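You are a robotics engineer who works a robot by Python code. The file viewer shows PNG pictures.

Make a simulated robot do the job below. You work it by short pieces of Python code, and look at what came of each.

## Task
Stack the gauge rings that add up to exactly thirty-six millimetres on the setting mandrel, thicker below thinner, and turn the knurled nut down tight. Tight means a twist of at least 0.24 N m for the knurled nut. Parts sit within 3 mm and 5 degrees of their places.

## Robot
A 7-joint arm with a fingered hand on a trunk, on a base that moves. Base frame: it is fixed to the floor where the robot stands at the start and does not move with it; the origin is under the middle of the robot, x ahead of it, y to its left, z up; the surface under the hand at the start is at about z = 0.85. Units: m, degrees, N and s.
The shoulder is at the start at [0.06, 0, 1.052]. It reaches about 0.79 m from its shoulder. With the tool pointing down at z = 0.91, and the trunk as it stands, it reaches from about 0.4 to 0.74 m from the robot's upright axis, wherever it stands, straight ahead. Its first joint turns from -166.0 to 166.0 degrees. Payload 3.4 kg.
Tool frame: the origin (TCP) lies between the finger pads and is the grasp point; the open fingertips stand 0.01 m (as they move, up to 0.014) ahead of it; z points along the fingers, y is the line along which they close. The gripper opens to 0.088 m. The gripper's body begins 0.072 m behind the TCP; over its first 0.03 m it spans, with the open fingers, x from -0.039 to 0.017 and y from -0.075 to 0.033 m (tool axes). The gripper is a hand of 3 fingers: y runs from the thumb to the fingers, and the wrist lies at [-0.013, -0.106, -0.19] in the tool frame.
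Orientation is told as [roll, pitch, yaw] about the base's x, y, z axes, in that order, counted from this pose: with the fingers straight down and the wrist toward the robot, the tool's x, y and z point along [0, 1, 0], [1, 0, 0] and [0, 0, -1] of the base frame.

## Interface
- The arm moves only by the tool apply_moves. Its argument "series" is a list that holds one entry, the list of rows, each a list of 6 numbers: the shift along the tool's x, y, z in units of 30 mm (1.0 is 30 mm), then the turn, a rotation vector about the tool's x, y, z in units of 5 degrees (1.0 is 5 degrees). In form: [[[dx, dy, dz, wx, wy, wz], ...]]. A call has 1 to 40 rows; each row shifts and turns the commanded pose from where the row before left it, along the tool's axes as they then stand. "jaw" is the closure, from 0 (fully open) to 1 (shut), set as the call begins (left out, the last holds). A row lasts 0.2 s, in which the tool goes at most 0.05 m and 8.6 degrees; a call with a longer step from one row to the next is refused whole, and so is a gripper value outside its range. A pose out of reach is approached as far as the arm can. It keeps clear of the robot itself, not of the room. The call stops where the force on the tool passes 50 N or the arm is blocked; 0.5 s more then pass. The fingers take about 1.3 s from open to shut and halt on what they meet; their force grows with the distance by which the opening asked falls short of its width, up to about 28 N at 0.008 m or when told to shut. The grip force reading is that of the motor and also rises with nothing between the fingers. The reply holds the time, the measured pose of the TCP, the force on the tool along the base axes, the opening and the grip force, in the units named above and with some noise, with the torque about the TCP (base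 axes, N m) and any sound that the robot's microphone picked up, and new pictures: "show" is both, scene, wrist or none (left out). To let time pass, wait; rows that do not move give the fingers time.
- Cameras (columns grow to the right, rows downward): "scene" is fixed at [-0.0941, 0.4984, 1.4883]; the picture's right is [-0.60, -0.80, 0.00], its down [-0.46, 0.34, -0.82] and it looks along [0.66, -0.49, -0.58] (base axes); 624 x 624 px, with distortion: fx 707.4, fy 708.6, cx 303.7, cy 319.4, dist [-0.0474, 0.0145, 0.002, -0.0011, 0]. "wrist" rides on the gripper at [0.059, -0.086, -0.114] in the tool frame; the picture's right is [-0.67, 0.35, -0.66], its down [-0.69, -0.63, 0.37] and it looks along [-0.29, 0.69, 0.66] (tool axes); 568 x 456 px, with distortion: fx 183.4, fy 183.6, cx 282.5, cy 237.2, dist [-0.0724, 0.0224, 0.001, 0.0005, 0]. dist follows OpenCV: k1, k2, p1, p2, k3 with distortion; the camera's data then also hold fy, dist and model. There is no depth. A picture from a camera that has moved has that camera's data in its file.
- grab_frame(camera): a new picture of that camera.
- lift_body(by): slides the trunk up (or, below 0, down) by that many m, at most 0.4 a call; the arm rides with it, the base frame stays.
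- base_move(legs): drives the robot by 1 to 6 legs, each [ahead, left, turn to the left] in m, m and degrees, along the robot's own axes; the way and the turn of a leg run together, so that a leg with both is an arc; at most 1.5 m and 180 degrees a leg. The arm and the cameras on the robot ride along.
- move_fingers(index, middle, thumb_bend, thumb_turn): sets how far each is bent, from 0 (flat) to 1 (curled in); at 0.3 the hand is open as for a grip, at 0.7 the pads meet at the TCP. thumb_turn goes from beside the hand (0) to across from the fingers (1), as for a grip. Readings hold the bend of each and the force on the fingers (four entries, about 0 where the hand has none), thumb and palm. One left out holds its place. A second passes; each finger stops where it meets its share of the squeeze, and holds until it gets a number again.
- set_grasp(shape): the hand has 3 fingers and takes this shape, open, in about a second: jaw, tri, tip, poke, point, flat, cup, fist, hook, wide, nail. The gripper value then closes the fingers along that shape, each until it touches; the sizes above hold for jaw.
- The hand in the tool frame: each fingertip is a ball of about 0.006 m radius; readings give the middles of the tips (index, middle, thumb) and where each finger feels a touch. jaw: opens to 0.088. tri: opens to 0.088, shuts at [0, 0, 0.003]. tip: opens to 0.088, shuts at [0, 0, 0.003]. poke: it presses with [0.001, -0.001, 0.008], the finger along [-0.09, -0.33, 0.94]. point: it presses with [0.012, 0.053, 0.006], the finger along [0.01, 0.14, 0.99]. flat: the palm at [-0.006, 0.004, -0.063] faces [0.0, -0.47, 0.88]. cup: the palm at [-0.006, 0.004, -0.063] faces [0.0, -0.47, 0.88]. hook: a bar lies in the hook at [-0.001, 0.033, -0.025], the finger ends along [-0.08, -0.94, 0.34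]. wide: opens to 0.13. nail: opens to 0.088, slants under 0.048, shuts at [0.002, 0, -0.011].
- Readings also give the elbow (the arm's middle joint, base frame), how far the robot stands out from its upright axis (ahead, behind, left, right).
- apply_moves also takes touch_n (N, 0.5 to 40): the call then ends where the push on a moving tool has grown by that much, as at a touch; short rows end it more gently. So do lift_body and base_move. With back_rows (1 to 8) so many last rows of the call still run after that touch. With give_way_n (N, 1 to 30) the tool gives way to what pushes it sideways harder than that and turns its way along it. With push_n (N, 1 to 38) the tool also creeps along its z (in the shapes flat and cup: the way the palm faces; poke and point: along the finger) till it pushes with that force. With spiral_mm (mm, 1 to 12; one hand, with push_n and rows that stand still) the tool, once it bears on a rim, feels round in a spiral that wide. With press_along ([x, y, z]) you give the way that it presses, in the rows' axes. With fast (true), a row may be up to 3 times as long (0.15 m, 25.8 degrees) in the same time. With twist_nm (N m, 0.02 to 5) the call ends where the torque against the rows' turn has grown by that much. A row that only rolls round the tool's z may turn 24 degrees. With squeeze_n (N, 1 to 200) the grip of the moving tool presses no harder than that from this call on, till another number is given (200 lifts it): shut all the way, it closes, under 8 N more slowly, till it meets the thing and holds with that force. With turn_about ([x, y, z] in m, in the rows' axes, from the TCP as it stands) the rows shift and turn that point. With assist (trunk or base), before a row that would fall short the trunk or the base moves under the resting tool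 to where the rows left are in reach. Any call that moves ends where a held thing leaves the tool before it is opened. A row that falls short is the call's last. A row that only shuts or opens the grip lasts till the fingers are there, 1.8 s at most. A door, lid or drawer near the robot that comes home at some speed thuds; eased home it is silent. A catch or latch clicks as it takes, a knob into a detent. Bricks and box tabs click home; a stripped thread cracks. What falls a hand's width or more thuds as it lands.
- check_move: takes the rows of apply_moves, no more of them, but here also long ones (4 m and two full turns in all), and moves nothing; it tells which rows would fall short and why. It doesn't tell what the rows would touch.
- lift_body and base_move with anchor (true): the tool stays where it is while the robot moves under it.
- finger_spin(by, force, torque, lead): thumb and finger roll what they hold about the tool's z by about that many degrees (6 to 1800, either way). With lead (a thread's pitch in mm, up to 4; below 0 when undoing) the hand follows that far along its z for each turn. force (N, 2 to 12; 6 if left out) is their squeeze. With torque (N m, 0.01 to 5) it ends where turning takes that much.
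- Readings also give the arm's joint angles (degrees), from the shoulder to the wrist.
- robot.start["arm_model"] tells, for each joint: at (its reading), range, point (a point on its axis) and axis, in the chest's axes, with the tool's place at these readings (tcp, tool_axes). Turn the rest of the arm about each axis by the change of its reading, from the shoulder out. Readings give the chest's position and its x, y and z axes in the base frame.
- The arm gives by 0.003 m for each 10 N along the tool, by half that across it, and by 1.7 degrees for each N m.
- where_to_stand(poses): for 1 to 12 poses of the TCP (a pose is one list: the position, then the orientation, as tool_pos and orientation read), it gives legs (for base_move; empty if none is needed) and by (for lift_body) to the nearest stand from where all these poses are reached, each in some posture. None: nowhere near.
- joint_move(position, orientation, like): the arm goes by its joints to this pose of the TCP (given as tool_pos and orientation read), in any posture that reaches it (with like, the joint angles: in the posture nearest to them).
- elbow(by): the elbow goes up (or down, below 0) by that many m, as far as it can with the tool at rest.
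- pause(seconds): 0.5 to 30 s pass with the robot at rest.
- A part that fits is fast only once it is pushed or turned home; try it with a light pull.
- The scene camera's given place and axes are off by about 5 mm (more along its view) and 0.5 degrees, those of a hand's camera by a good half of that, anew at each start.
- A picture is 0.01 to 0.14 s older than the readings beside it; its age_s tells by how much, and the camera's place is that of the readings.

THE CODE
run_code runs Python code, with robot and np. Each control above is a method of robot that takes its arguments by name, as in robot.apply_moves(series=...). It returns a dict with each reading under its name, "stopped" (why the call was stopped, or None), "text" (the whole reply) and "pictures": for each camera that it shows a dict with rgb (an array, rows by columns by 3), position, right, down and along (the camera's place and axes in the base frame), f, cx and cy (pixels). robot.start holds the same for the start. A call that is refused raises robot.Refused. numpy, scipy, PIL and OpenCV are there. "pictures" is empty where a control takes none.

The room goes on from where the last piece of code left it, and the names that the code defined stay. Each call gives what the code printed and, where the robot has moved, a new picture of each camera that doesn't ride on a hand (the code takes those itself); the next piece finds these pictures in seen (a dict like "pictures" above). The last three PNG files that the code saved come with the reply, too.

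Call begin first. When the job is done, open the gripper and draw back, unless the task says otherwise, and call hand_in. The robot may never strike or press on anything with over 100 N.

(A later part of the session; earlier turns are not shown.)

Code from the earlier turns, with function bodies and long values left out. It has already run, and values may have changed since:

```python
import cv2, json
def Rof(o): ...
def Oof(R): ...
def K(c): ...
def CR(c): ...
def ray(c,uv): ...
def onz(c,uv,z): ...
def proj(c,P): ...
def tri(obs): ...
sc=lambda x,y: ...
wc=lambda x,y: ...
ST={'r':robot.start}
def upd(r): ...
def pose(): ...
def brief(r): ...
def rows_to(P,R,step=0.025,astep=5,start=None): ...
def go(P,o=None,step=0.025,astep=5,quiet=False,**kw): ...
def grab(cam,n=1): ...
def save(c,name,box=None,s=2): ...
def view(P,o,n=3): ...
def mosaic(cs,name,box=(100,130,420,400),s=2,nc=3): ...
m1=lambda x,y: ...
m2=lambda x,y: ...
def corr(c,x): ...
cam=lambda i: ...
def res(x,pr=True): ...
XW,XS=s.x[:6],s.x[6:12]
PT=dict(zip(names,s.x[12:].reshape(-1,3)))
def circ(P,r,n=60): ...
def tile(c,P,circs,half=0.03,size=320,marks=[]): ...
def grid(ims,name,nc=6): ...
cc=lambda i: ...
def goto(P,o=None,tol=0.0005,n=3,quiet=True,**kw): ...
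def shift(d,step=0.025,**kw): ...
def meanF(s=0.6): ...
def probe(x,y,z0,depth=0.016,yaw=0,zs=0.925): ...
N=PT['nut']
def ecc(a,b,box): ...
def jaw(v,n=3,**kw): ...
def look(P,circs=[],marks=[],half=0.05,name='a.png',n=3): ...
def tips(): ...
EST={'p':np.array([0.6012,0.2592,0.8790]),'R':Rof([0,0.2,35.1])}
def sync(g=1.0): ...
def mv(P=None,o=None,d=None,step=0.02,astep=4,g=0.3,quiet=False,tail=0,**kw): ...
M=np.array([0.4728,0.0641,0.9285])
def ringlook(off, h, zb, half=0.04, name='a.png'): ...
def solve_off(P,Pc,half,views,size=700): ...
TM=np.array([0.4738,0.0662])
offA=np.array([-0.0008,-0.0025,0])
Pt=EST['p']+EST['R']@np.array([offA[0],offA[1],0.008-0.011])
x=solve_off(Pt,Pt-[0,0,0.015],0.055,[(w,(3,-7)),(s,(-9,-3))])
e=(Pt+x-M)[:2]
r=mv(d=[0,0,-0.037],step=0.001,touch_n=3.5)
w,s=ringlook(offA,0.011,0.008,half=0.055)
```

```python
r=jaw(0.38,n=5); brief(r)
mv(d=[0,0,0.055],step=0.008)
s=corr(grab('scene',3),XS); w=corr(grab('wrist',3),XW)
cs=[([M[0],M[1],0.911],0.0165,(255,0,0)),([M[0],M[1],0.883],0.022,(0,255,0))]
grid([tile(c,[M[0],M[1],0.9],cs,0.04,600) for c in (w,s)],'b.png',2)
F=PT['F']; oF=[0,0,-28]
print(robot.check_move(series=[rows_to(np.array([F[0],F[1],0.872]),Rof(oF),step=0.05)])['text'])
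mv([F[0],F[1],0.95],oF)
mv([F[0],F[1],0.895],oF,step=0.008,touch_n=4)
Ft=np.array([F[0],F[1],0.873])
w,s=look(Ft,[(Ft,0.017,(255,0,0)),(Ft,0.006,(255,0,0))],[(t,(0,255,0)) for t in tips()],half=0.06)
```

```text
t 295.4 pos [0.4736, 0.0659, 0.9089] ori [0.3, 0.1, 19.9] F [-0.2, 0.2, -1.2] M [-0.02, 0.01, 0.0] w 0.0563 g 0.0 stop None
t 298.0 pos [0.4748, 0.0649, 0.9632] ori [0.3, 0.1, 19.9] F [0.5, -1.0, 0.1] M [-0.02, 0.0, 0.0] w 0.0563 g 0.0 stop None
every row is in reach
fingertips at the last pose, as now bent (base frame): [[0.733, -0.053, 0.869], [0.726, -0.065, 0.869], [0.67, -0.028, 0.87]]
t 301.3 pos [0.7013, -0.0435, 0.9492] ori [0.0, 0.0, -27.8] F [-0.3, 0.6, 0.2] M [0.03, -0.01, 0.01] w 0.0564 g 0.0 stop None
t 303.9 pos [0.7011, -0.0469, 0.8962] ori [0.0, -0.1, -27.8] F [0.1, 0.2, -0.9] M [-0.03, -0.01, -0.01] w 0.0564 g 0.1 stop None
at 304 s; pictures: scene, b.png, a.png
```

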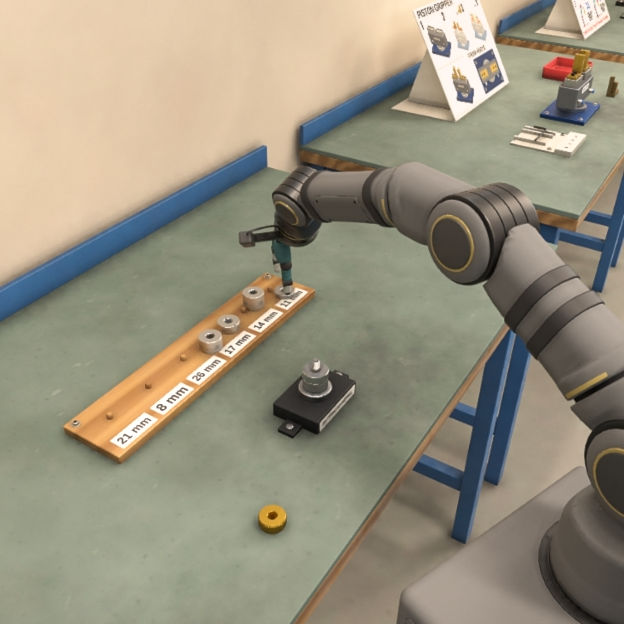

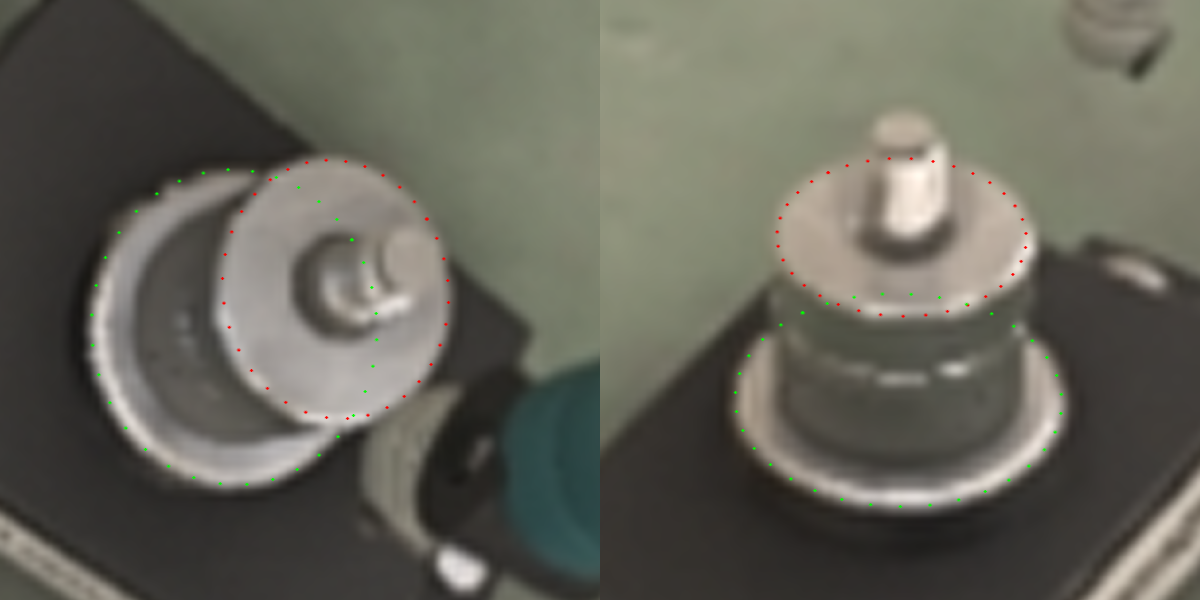

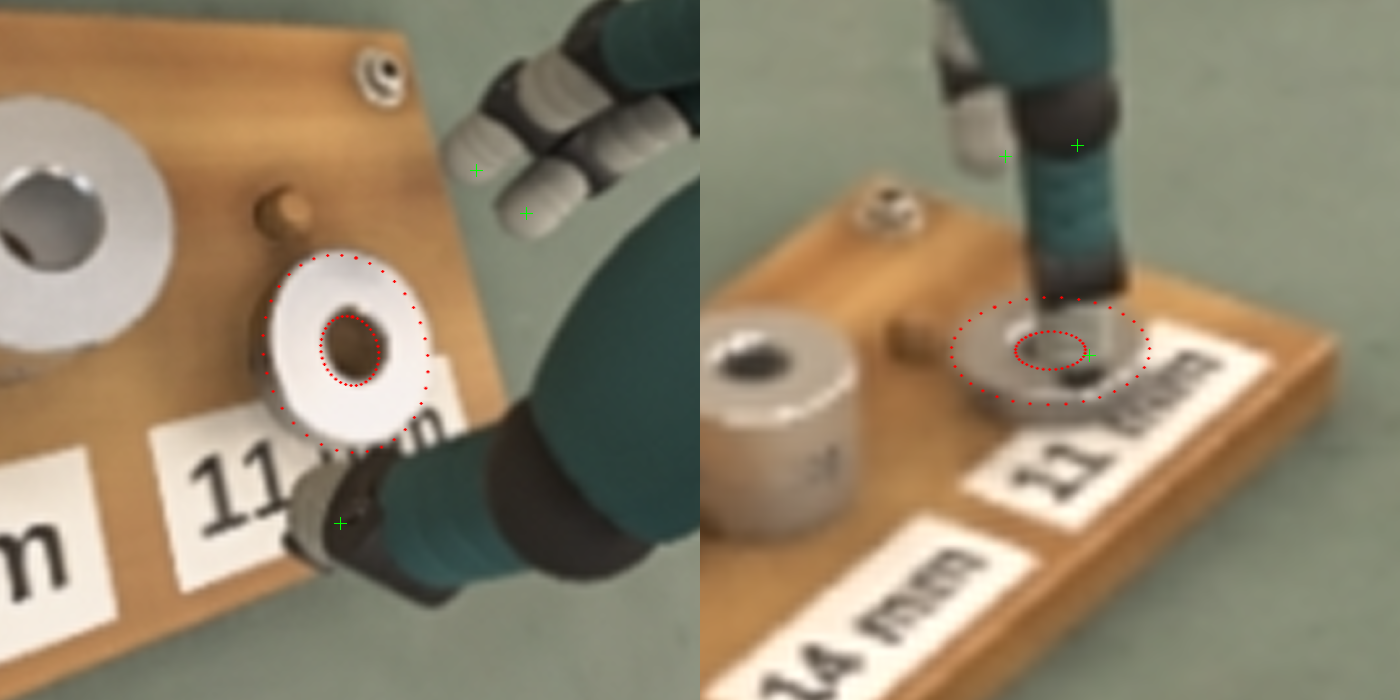

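```python
r=jaw(0.47); print(r['width'],r['fingertips'])
G=np.array([F[0]+0.0005,F[1],0])+Rof(oF)@np.array([0,0.0015,0])
mv([G[0],G[1],0.882],oF,step=0.003,touch_n=3)
r=mv(d=[0,0,-0.012],step=0.0008,touch_n=2.5); print(meanF(1.0),ST['r']['finger forces'],ST['r'].get('touch'))
w,s=look(Ft,[(Ft,0.017,(255,0,0)),(Ft,0.006,(255,0,0))],[(t,(0,255,0)) for t in tips()])
```

```text
0.0454 [[0.0063, 0.0291, 0.0048], [-0.0082, 0.0282, 0.0027], [-0.0002, -0.0299, 0.0022]]
t 307.2 pos [0.7038, -0.0457, 0.8823] ori [0.1, -0.1, -27.8] F [-1.2, 0.0, 0.1] M [0.01, 0.02, 0.01] w 0.0462 g 0.0 stop None
t 310.7 pos [0.7029, -0.0452, 0.8745] ori [0.0, -0.1, -27.8] F [-1.1, -0.1, 1.4] M [0.04, 0.01, 0.0] w 0.0467 g 0.1 stop stopped in row 15: the force on the tool changed by as much as was asked; the commanded pose now lies on the row's line, as far along as the tool got
[ 0.5 -0.6  1. ] [0.9, 0.2, 0.1, 0.0, 0.1, 0.1] [[0.011, 0.0309, 0.0095], None, None]
at 312 s; pictures: scene, a.png
```

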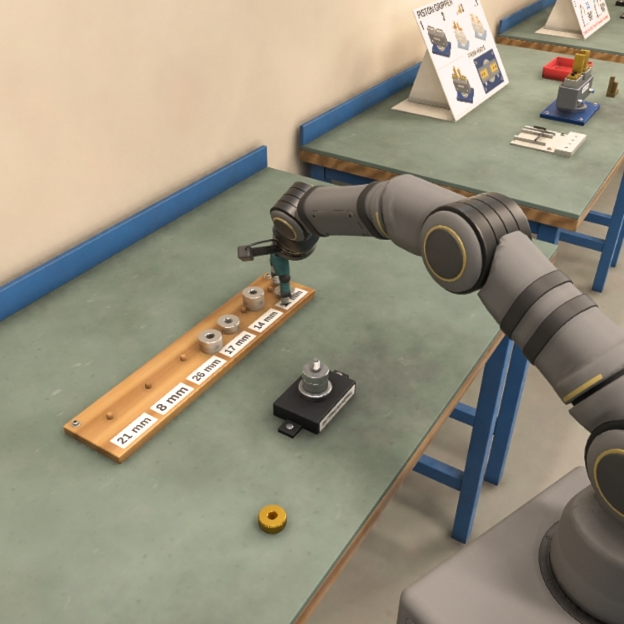

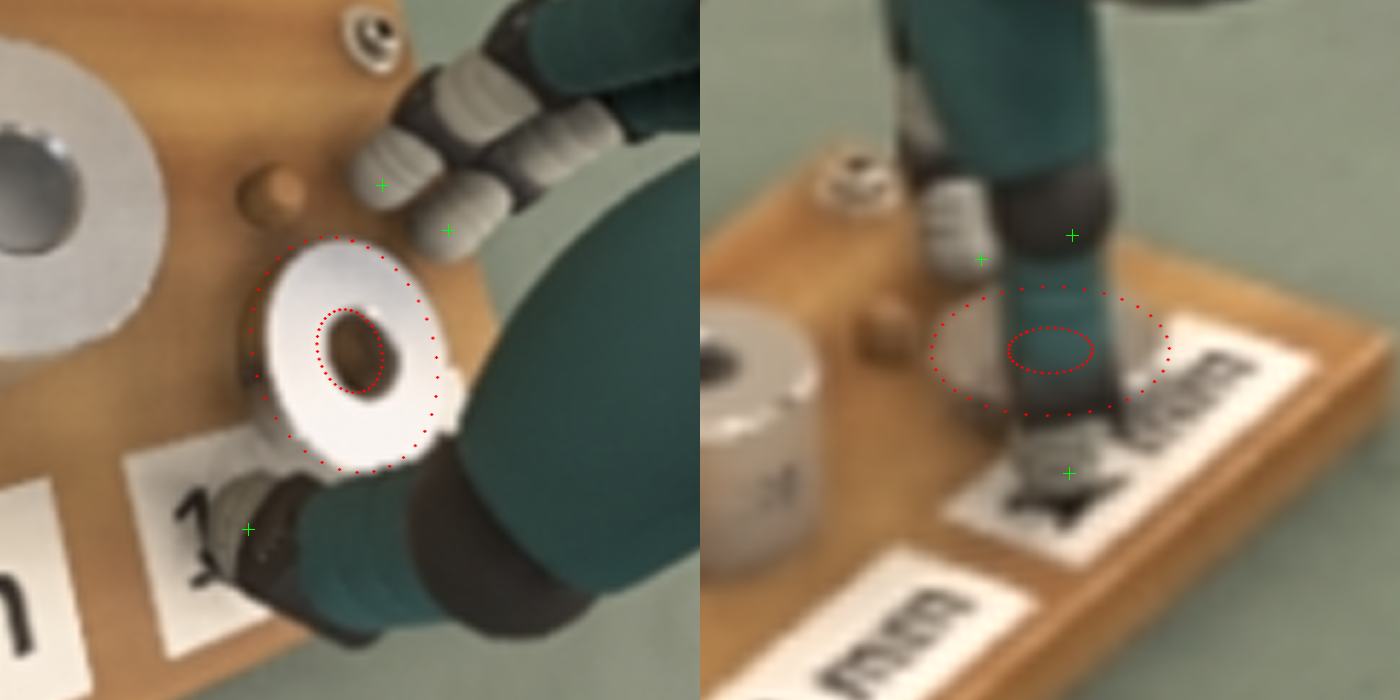

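```python
mv(d=[0,0,0.002]); mv(d=EST['R']@np.array([-0.0013,0,0]))
r=mv(d=[0,0,-0.005],step=0.0006,touch_n=3); 
r=mv(d=[0,0,-0.0005]); print(meanF(1.0),ST['r']['finger forces'],ST['r'].get('touch'))
r=jaw(1.0,n=10,squeeze_n=10); brief(r); print(r['fingertips'],r.get('touch'),r['finger forces'])
r=mv(d=[0,0,0.008],step=0.002); print(meanF(1.0), r['fingertips'],r.get('touch'),r['finger forces'])
Pt=EST['p']+EST['R']@np.array([0,-0.0022,0.0085-0.008])
w,s=look(Pt,[(Pt,0.017,(255,0,0)),(Pt,0.006,(255,0,0))],[(t,(0,255,0)) for t in tips()])
```

```text
t 312.4 pos [0.705, -0.0441, 0.8765] ori [0.1, -0.1, -27.8] F [0.3, 0.1, 0.9] M [0.0, 0.01, -0.01] w 0.0465 g 0.0 stop None
t 313.2 pos [0.702, -0.0452, 0.8762] ori [0.0, -0.1, -27.8] F [-1.1, 0.8, -0.6] M [0.01, 0.0, -0.01] w 0.0464 g 0.2 stop None
t 315.6 pos [0.7032, -0.0451, 0.8729] ori [-0.1, -0.2, -27.7] F [0.3, 0.1, 3.1] M [-0.06, -0.01, -0.01] w 0.0466 g 0.1 stop stopped in row 9: the force on the tool changed by as much as was asked; the commanded pose now lies on the row's line, as far along as the tool got
t 316.2 pos [0.7033, -0.0453, 0.8727] ori [-0.1, -0.1, -27.7] F [0.3, 1.1, 2.1] M [0.0, -0.01, 0.02] w 0.0468 g 0.1 stop None
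[1.4 0.7 1.6] [0.0, 0.0, 0.0, 0.1, 2.6, 0.0] [None, None, [0.0038, -0.0327, 0.0096]]
t 319.6 pos [0.7026, -0.045, 0.8743] ori [0.0, 0.1, -27.7] F [0.0, 0.1, 2.6] M [0.04, 0.05, 0.01] w 0.0262 g 10.5 stop None
[[0.0088, 0.0163, 0.0029], [-0.0079, 0.0178, 0.0032], [0.0001, -0.0224, 0.0008]] [[0.0061, 0.0131, 0.0026], [-0.0067, 0.0156, 0.0035], [0.0014, -0.02, 0.0041]] [4.7, 4.9, 0.0, 0.0, 12.1, 0.0]
t 321.0 pos [0.7033, -0.0455, 0.8811] ori [0.0, 0.0, -27.7] F [-0.1, -0.5, -1.2] M [-0.02, -0.04, -0.02] w 0.0257 g 9.8 stop None
[ 0.  -0.5 -0.4] [[0.0088, 0.0163, 0.0029], [-0.0079, 0.0178, 0.0032], [0.0001, -0.0224, 0.0008]] [[0.0057, 0.0135, 0.0032], [-0.0067, 0.0152, 0.003], [-0.0007, -0.0185, 0.0021]] [4.9, 5.0, 0.0, 0.0, 9.5, 0.0]
at 322 s; pictures: scene, a.png
```

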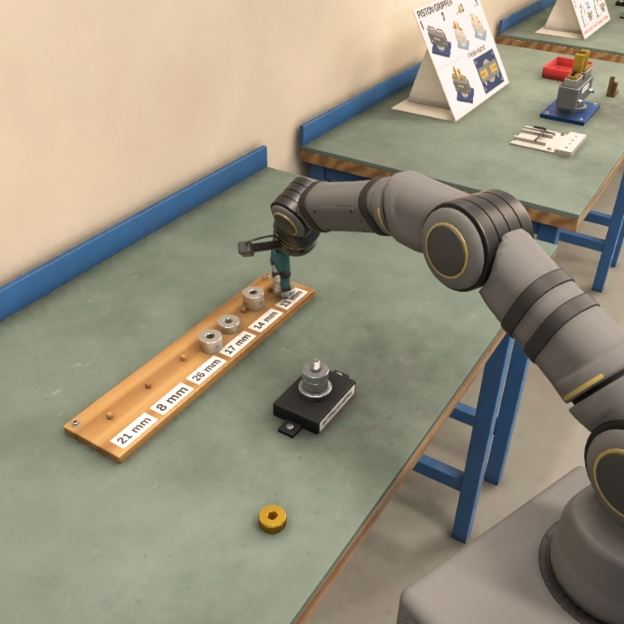

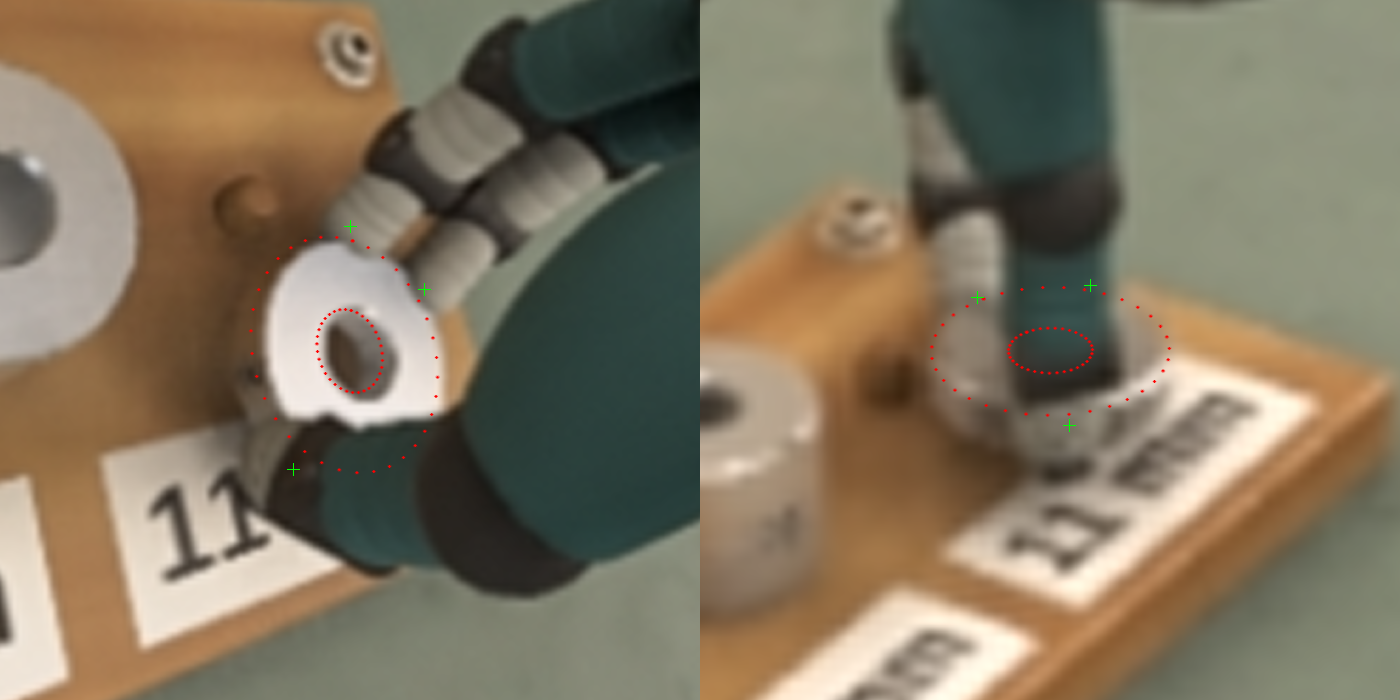

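```python
mv(d=[0,0,0.075],step=0.008)
mv([0.4735,0.0658,0.958],[0,0,20],step=0.012,astep=3)
mv([0.4735,0.0658,0.942],[0,0,20],step=0.003,touch_n=3)
offF=np.array([-0.0008,-0.0025,0])
w,s=ringlook(offF,0.008,0.008,half=0.055)
```

```text
t 324.4 pos [0.7026, -0.0443, 0.9569] ori [0.0, 0.0, -27.7] F [-0.5, 0.2, -0.7] M [0.03, 0.0, -0.01] w 0.0258 g 10.1 stop None
t 329.2 pos [0.4728, 0.0653, 0.9592] ori [-0.2, -0.2, 19.8] F [0.6, 0.1, -0.4] M [-0.02, 0.0, -0.02] w 0.0258 g 9.8 stop None
t 331.0 pos [0.4708, 0.0661, 0.9419] ori [-0.1, -0.1, 19.8] F [0.2, -0.6, 0.3] M [-0.02, 0.01, -0.01] w 0.0257 g 10.1 stop None
ring bottom centre [0.4706 0.0643 0.934 ]
at 331 s; pictures: scene, a.png
```

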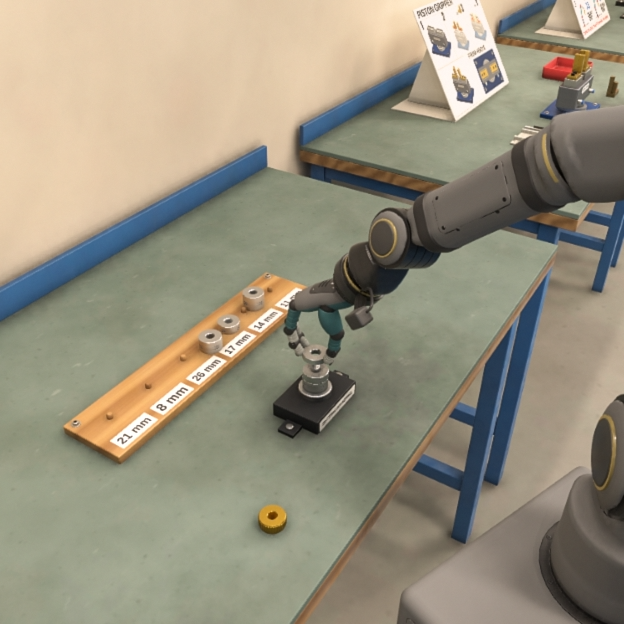

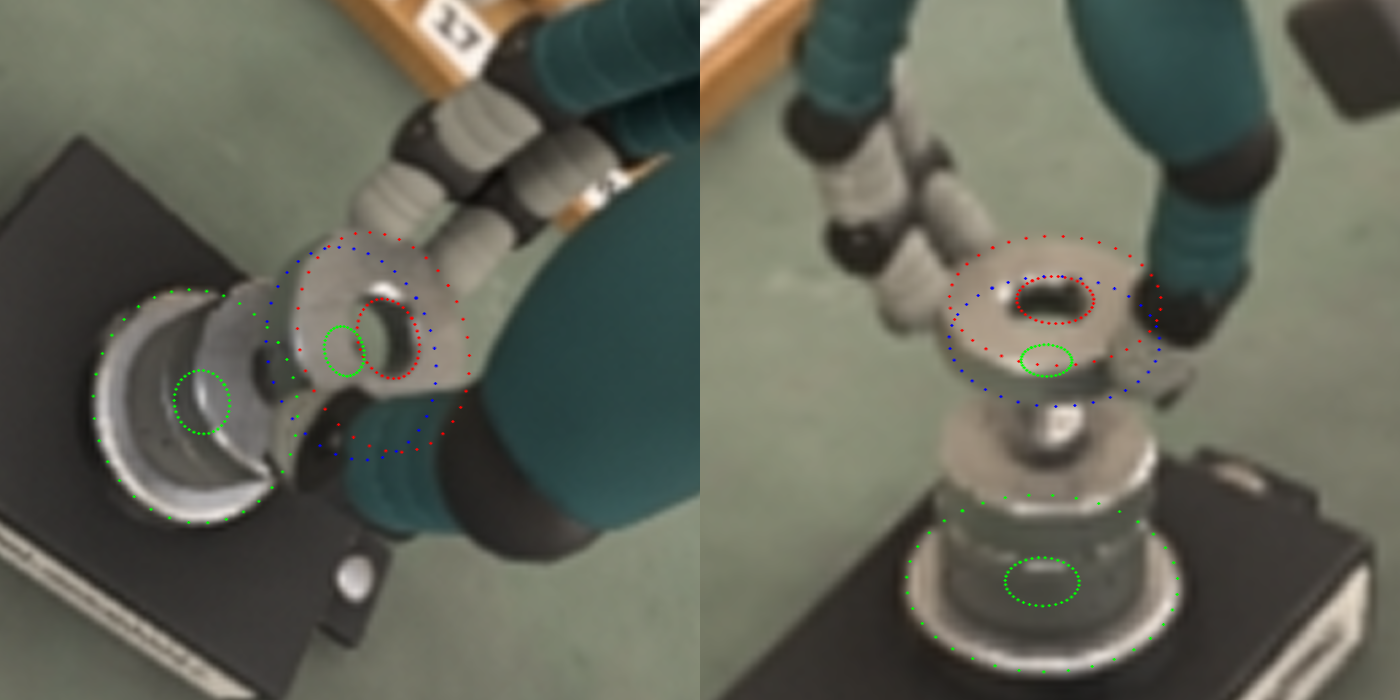

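```python
Pt=EST['p']+EST['R']@np.array([offF[0],offF[1],0.0])
x=solve_off(Pt,Pt-[0,0,0.012],0.055,[(w,(-4,-5)),(s,(-9,3))])
e=(Pt+x-M)[:2]; print(e)
mv(d=[-e[0]*0.7,-e[1]*0.7,0])
r=mv(d=[0,0,-0.027],step=0.0008,touch_n=3); print(meanF(1.0))
w,s=ringlook(offF,0.008,0.008,half=0.055)
```

```text
shift mm [ 1.17  0.67 -1.24] resid px [ 1.  -1.   0.9  1.1]
[-0.0010152   0.00085807]
t 331.3 pos [0.4709, 0.0661, 0.942] ori [-0.1, -0.1, 19.8] F [0.1, -0.4, -0.3] M [-0.02, 0.0, 0.03] w 0.0257 g 10.3 stop None
t 338.1 pos [0.4733, 0.0645, 0.9195] ori [-0.1, -0.1, 19.8] F [1.6, -2.0, 1.5] M [0.0, 0.03, 0.02] w 0.0262 g 9.7 stop stopped in row 31: the force on the tool changed by as much as was asked; the commanded pose now lies on the row's line, as far along as the tool got
[ 0.4 -1.5  1. ]
ring bottom centre [0.4712 0.0629 0.9115]
at 339 s; pictures: scene, a.png
```

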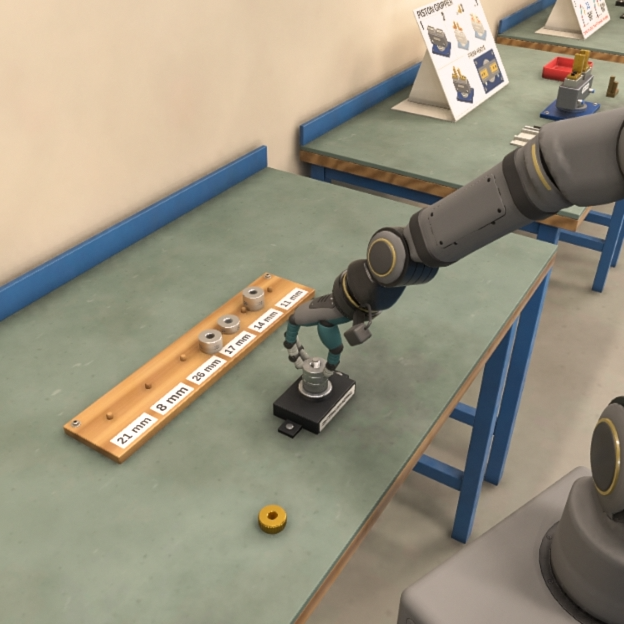

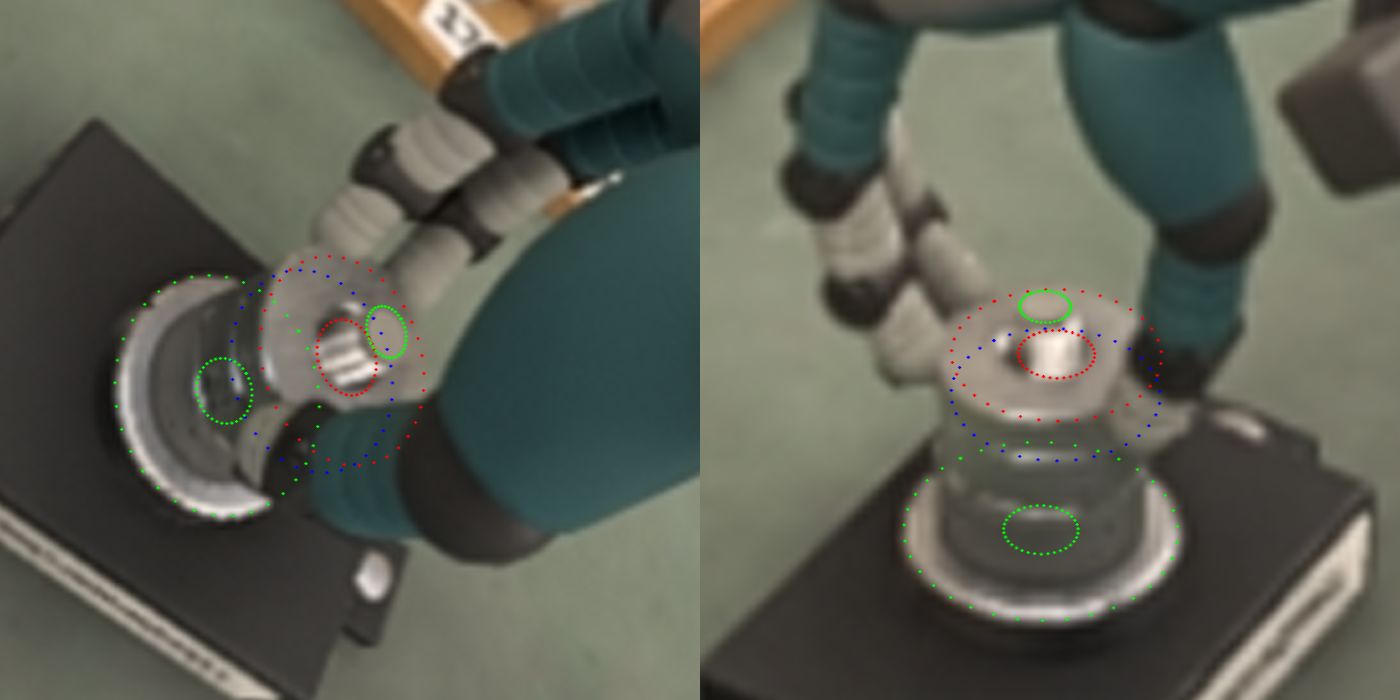

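```python
r=jaw(0.38,n=5); brief(r)
mv(d=[0,0,0.045],step=0.008)
s=corr(grab('scene',3),XS); w=corr(grab('wrist',3),XW)
cs=[([M[0],M[1],0.919],0.0165,(255,0,0)),([M[0],M[1],0.883],0.022,(0,255,0))]
grid([tile(c,[M[0],M[1],0.9],cs,0.04,600) for c in (w,s)],'b.png',2)
oN=[0,0,35]
print(robot.check_move(series=[rows_to(np.array([N[0],N[1],0.86]),Rof(oN),step=0.05)])['text'])
mv([N[0],N[1],0.95],oN)
mv([N[0],N[1],0.885],oN,step=0.008)
Nt=np.array([N[0],N[1],0.8657])
w,s=look(Nt,[(Nt,0.016,(255,0,0)),(Nt,0.0055,(255,0,0))],[(t,(0,255,0)) for t in tips()],half=0.05)
print(ST['r']['text'])
```

```text
t 341.2 pos [0.4731, 0.065, 0.9192] ori [-0.1, -0.1, 19.8] F [-0.4, 0.1, 0.1] M [0.02, -0.01, 0.02] w 0.054 g 0.0 stop None
t 343.3 pos [0.4726, 0.0647, 0.9627] ori [-0.1, -0.2, 19.8] F [0.0, -0.5, -1.0] M [-0.04, -0.01, 0.0] w 0.054 g 0.1 stop None
every row is in reach
fingertips at the last pose, as now bent (base frame): [[0.364, 0.246, 0.858], [0.373, 0.234, 0.858], [0.314, 0.202, 0.858]]
t 346.0 pos [0.3397, 0.2221, 0.9477] ori [-0.2, 0.1, 34.8] F [0.1, 0.0, 0.1] M [0.01, 0.01, 0.0] w 0.054 g 0.1 stop None
t 350.0 pos [0.3394, 0.2211, 0.8859] ori [0.2, 0.1, 35.1] F [0.3, 0.6, -0.3] M [0.0, 0.0, 0.02] w 0.054 g 0.0 stop None
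clock: 350.0
tool_pos: [0.3394, 0.2211, 0.8859]
orientation: [0.2, 0.1, 35.1]
wrist_force: [0.3, 0.6, -0.3]
moment: [0.0, 0.0, 0.02]
width: 0.054
grip_force: 0.0
shape: tri
bend: [0.45, 0.46, 0.46, 1.0]
finger forces: [0.1, 0.0, 0.0, 0.0, 0.0, 0.1]
fingertips: [[0.0071, 0.034, 0.0037], [-0.0081, 0.0333, 0.0029], [0.0002, -0.034, 0.0034]]
joint angles: [-62.0, 3.1, -25.8, 142.5, -16.2, -2.1, 18.0]
elbow: [0.0949, 0.0314, 1.3122]
joints allow a turn about the tool's z of: [0.0, 0.0]
trunk travel left (down, up): [-0.527, 0.063]
robot x, y, heading: [-0.0005, 0.0022, 0.2]
stands out: [0.398, 0.245, 0.262, 0.236]
chest position: [-0.0016, 0.001, 1.0552]
chest axes: [[1.0, 0.0, 0.0006], [0.0, 1.0, -0.0008], [-0.0006, 0.0008, 1.0]]
at 350 s; pictures: scene, b.png, a.png
```

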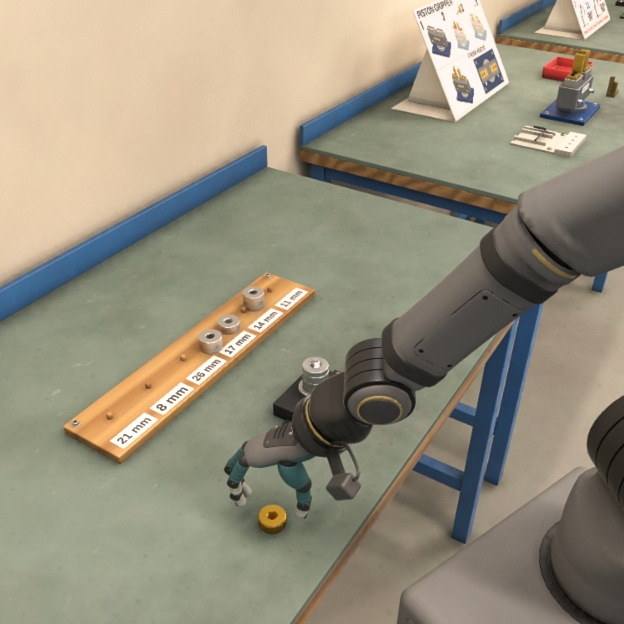

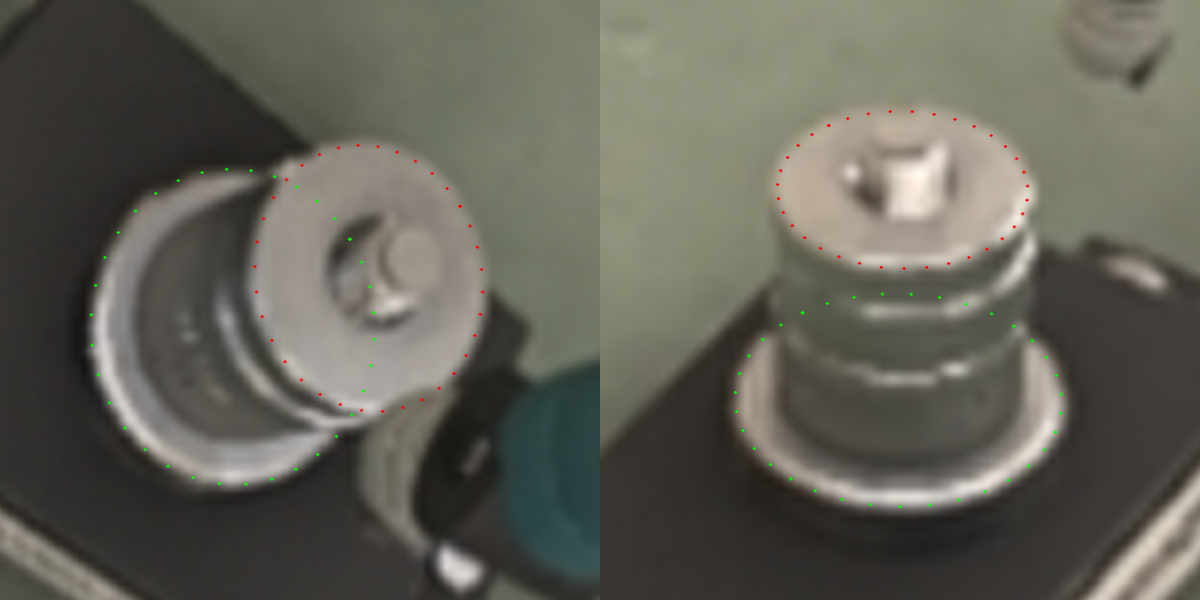

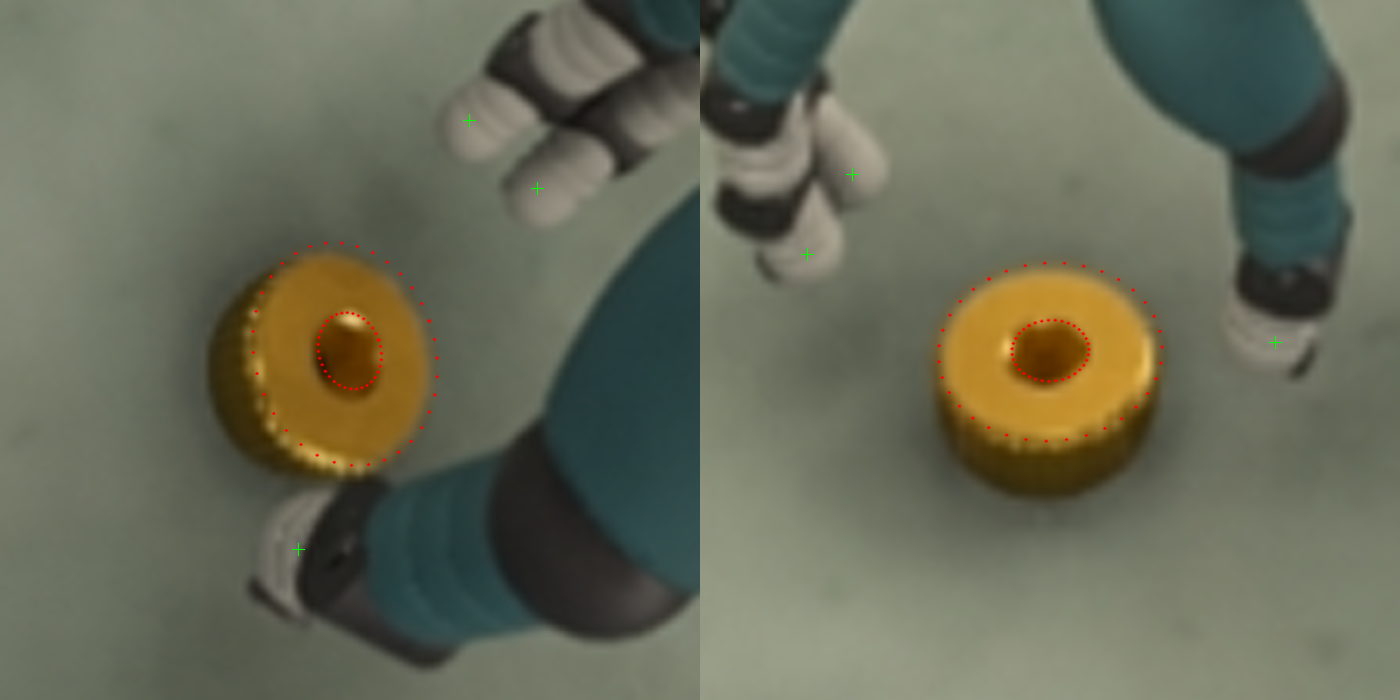

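```python
G=np.array([N[0]-0.0005,N[1],0])+Rof(oN)@np.array([0,0.0015,0])
r=mv([G[0],G[1],0.862],oN,step=0.002,touch_n=3); print(r['joint angles'])
r=jaw(1.0,n=10,squeeze_n=16); brief(r); print(r['fingertips'],r.get('touch'),r['finger forces'])
zg=r['tool_pos'][2]
r=mv(d=[0,0,0.02],step=0.003); print(meanF(1.0), r['fingertips'],r.get('touch'),r['finger forces'])
Pt=EST['p']+EST['R']@np.array([0,-0.0022,0.012-0.0155])
w,s=look(Pt,[(Pt,0.016,(255,0,0)),(Pt,0.0055,(255,0,0))],[(t,(0,255,0)) for t in tips()])
```

```text
t 352.9 pos [0.3411, 0.2232, 0.8652] ori [0.1, 0.3, 35.1] F [1.2, 0.0, -0.2] M [-0.04, 0.0, 0.0] w 0.054 g 0.0 stop None
[-60.2, 8.4, -24.0, 142.5, -16.4, -7.2, 19.6]
t 356.5 pos [0.3412, 0.2231, 0.8651] ori [0.1, 0.3, 35.1] F [0.6, -0.8, -0.1] M [0.01, -0.01, -0.02] w 0.0205 g 12.7 stop None
[[0.0067, 0.015, 0.0029], [-0.0083, 0.0157, 0.0033], [-0.0001, -0.02, 0.0034]] [[0.0069, 0.0124, 0.0024], [-0.0072, 0.0129, 0.0029], [-0.0002, -0.0164, 0.003]] [5.8, 5.8, 0.1, 0.1, 12.1, 0.0]
t 358.5 pos [0.3411, 0.2221, 0.883] ori [0.1, 0.4, 35.1] F [0.4, 0.3, -0.3] M [0.0, 0.01, 0.01] w 0.0202 g 16.4 stop None
[-0.8  0.1  0.1] [[0.0073, 0.0148, 0.003], [-0.0083, 0.0157, 0.0033], [-0.0001, -0.0188, 0.0033]] [[0.0055, 0.0123, 0.0034], [-0.0055, 0.0128, 0.003], [-0.0001, -0.0165, 0.0033]] [8.4, 8.5, 0.0, 0.0, 15.7, 0.1]
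at 359 s; pictures: scene, a.png
```

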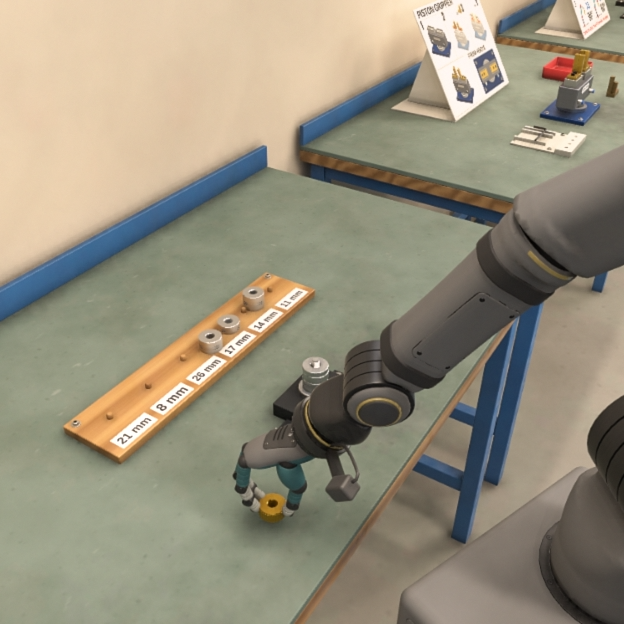

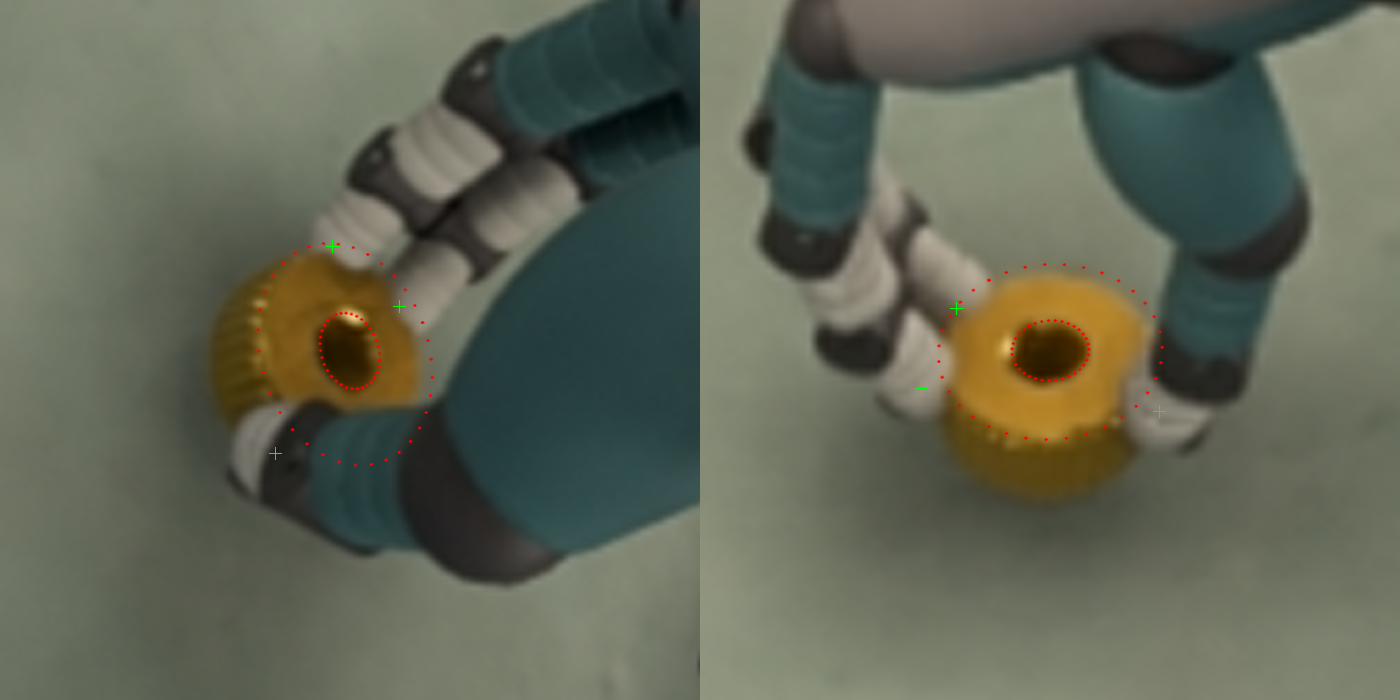

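```python
mv(d=[0.0,0,0.08],step=0.01)
offN=np.array([0.0,-0.002,0]); oM=[0,0,55]
T=M-Rof(oM)@offN
mv([T[0],T[1],0.963],[0,0,35],step=0.015)
r=mv([T[0],T[1],0.963],oM)
r=mv([T[0],T[1],0.948],oM,step=0.003,touch_n=3); print(r['text'])
def nutlook(zb=0.014,half=0.045,name='a.png'):
    p,R=EST['p'],EST['R']; Pb=p+R@np.array([offN[0],offN[1],zb]); Pt=p+R@np.array([offN[0],offN[1],zb-0.0157])
    print('nut bottom centre',np.round(Pb,4))
    return look([M[0],M[1],0.92],[(Pt,0.0155,(255,0,0)),(Pt,0.0055,(255,0,0)),(Pb,0.0155,(0,0,255)),([M[0],M[1],0.919],0.0165,(0,255,0)),([M[0],M[1],0.883],0.022,(0,255,0))],half=half,name=name)
w,s=nutlook(half=0.05)
```

```text
t 361.6 pos [0.3431, 0.22, 0.9651] ori [0.0, 0.4, 35.1] F [0.1, -0.6, -1.0] M [0.0, -0.02, -0.01] w 0.0202 g 16.2 stop None
t 365.0 pos [0.4745, 0.067, 0.9635] ori [0.0, -0.2, 35.2] F [0.4, 0.6, -1.2] M [-0.01, 0.02, 0.03] w 0.0201 g 15.6 stop None
t 367.2 pos [0.4746, 0.0659, 0.9637] ori [0.3, -0.2, 54.9] F [-0.3, 0.2, -0.9] M [0.05, 0.0, -0.01] w 0.0201 g 16.4 stop None
t 369.0 pos [0.4744, 0.0661, 0.9488] ori [0.3, -0.1, 54.9] F [-0.7, 0.4, -2.1] M [0.01, 0.01, -0.04] w 0.0201 g 16.2 stop None
clock: 369.0
tool_pos: [0.4744, 0.0661, 0.9488]
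orientation: [0.3, -0.1, 54.9]
wrist_force: [-0.7, 0.4, -2.1]
moment: [0.01, 0.01, -0.04]
width: 0.0201
grip_force: 16.2
shape: tri
bend: [0.62, 0.61, 0.59, 1.0]
finger forces: [8.7, 9.3, 0.0, 0.0, 15.8, 0.0]
fingertips: [[0.0073, 0.0148, 0.003], [-0.0083, 0.0157, 0.0033], [-0.0001, -0.0188, 0.0033]]
touch: [[0.0051, 0.0122, 0.0031], [-0.0065, 0.0135, 0.0028], [0.0, -0.0163, 0.0032]]
joint angles: [-114.9, -34.8, -107.4, 112.7, -4.0, 33.4, -54.5]
elbow: [0.1554, -0.1313, 1.26]
joints allow a turn about the tool's z of: [40.0, -130.0]
trunk travel left (down, up): [-0.527, 0.063]
robot x, y, heading: [-0.0005, 0.0022, 0.2]
stands out: [0.514, 0.245, 0.237, 0.236]
chest position: [-0.0001, 0.0002, 1.054]
chest axes: [[1.0, 0.0, 0.0002], [0.0, 1.0, -0.0003], [-0.0002, 0.0003, 1.0]]
nut bottom centre [0.4729 0.0642 0.9342]
at 369 s; pictures: scene, a.png
```

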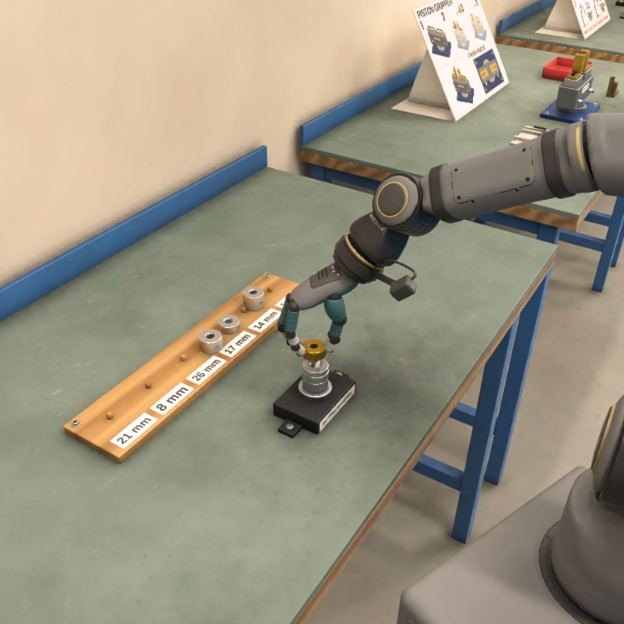

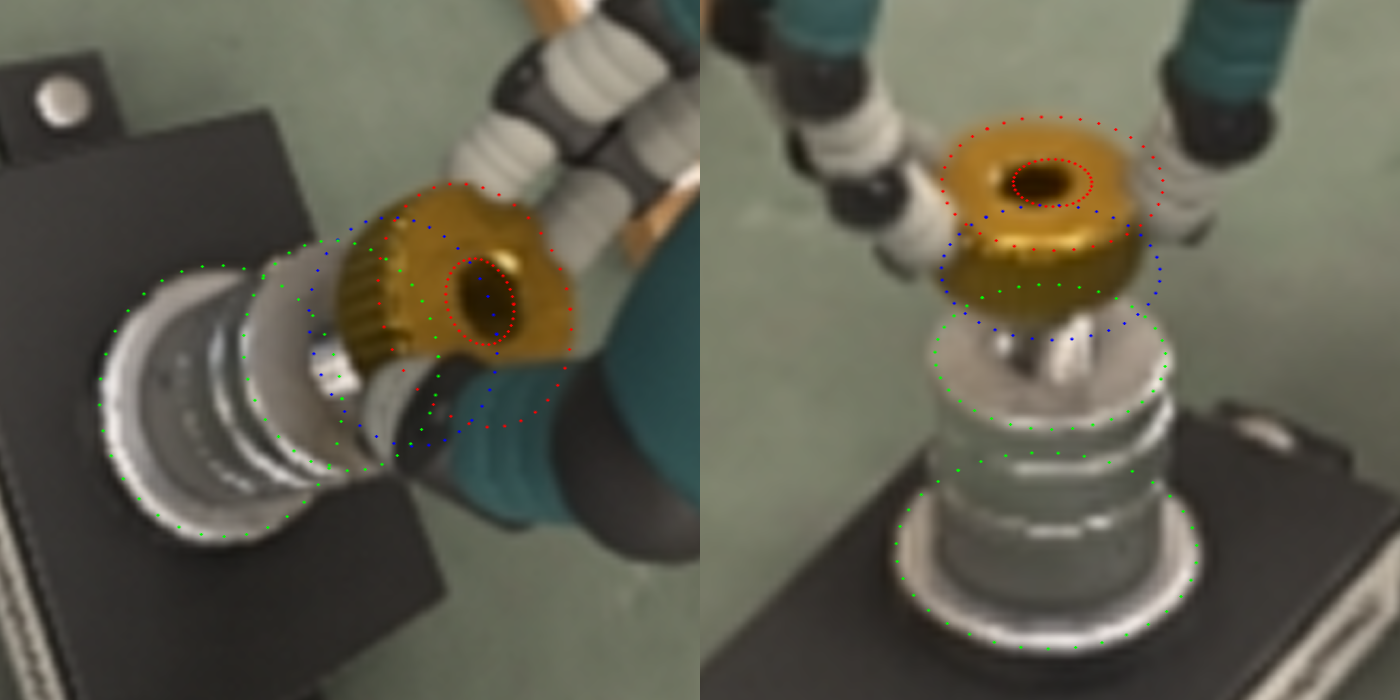

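```python
def cyl(c,Pb,r,h,ax=np.array([0,0,1.]),ch=0.001):
    ax=ax/np.linalg.norm(ax); u=np.cross(ax,[1,0,0]);u/=np.linalg.norm(u);v=np.cross(ax,u)
    a=np.linspace(0,2*np.pi,48,endpoint=False); C=np.outer(np.cos(a),u)+np.outer(np.sin(a),v)
    return np.vstack([Pb+C*(r-ch),Pb+C*r+ax*ch,Pb+C*r+ax*(h-ch),Pb+C*(r-ch)+ax*h])
def tile2(c,P,pts,half,size=600):
    im=tile(c,P,[],half,size); uv=proj(c,P)[0]; d=np.dot(np.array(P)-c['position'],c['along']); s_=size/(2*half*c['f']/d)
    for Q,col in pts:
        q=(proj(c,Q)-uv)*s_+size/2
        for a in q: cv2.circle(im,(int(a[0]*16),int(a[1]*16)),14,col,-1,cv2.LINE_AA,4)
    return im
ims=[]
Pb=np.array([0.340,0.2206,0.8505])
for i in ['S',10,11]:
    Q=cyl(None,Pb,0.015,0.014); ims.append(tile2(cc(i),Pb+[0,0,0.007],[(Q[48:96],(0,0,255)),(Q[144:],(255,0,0)),(circ(Pb+[0,0,0.014],0.005),(255,0,0))],0.028))
Pt=EST['p']+EST['R']@np.array([offN[0],offN[1],0.014-0.0157])
x=solve_off(Pt,[M[0],M[1],0.92],0.05,[(w,(11,-7)),(s,(-15,0))])
Pb=Pt+x-[0,0,0.014]; print(Pb,Pb-M)
for c in (w,s):
    Q=cyl(None,Pb,0.015,0.014); ims.append(tile2(c,Pb+[0,0,0.007],[(Q[48:96],(0,0,255)),(Q[144:],(255,0,0)),(circ(Pb+[0,0,0.014],0.005),(255,0,0))],0.028))
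grid(ims,'a.png',3)
```

```text
shift mm [ 2.17  1.15 -0.59] resid px [-1.4  0.3 -0.9 -1.3]
[0.47510307 0.06535743 0.93534522] [0.00230307 0.00125743 0.00684522]
at 369 s; pictures: a.png
```

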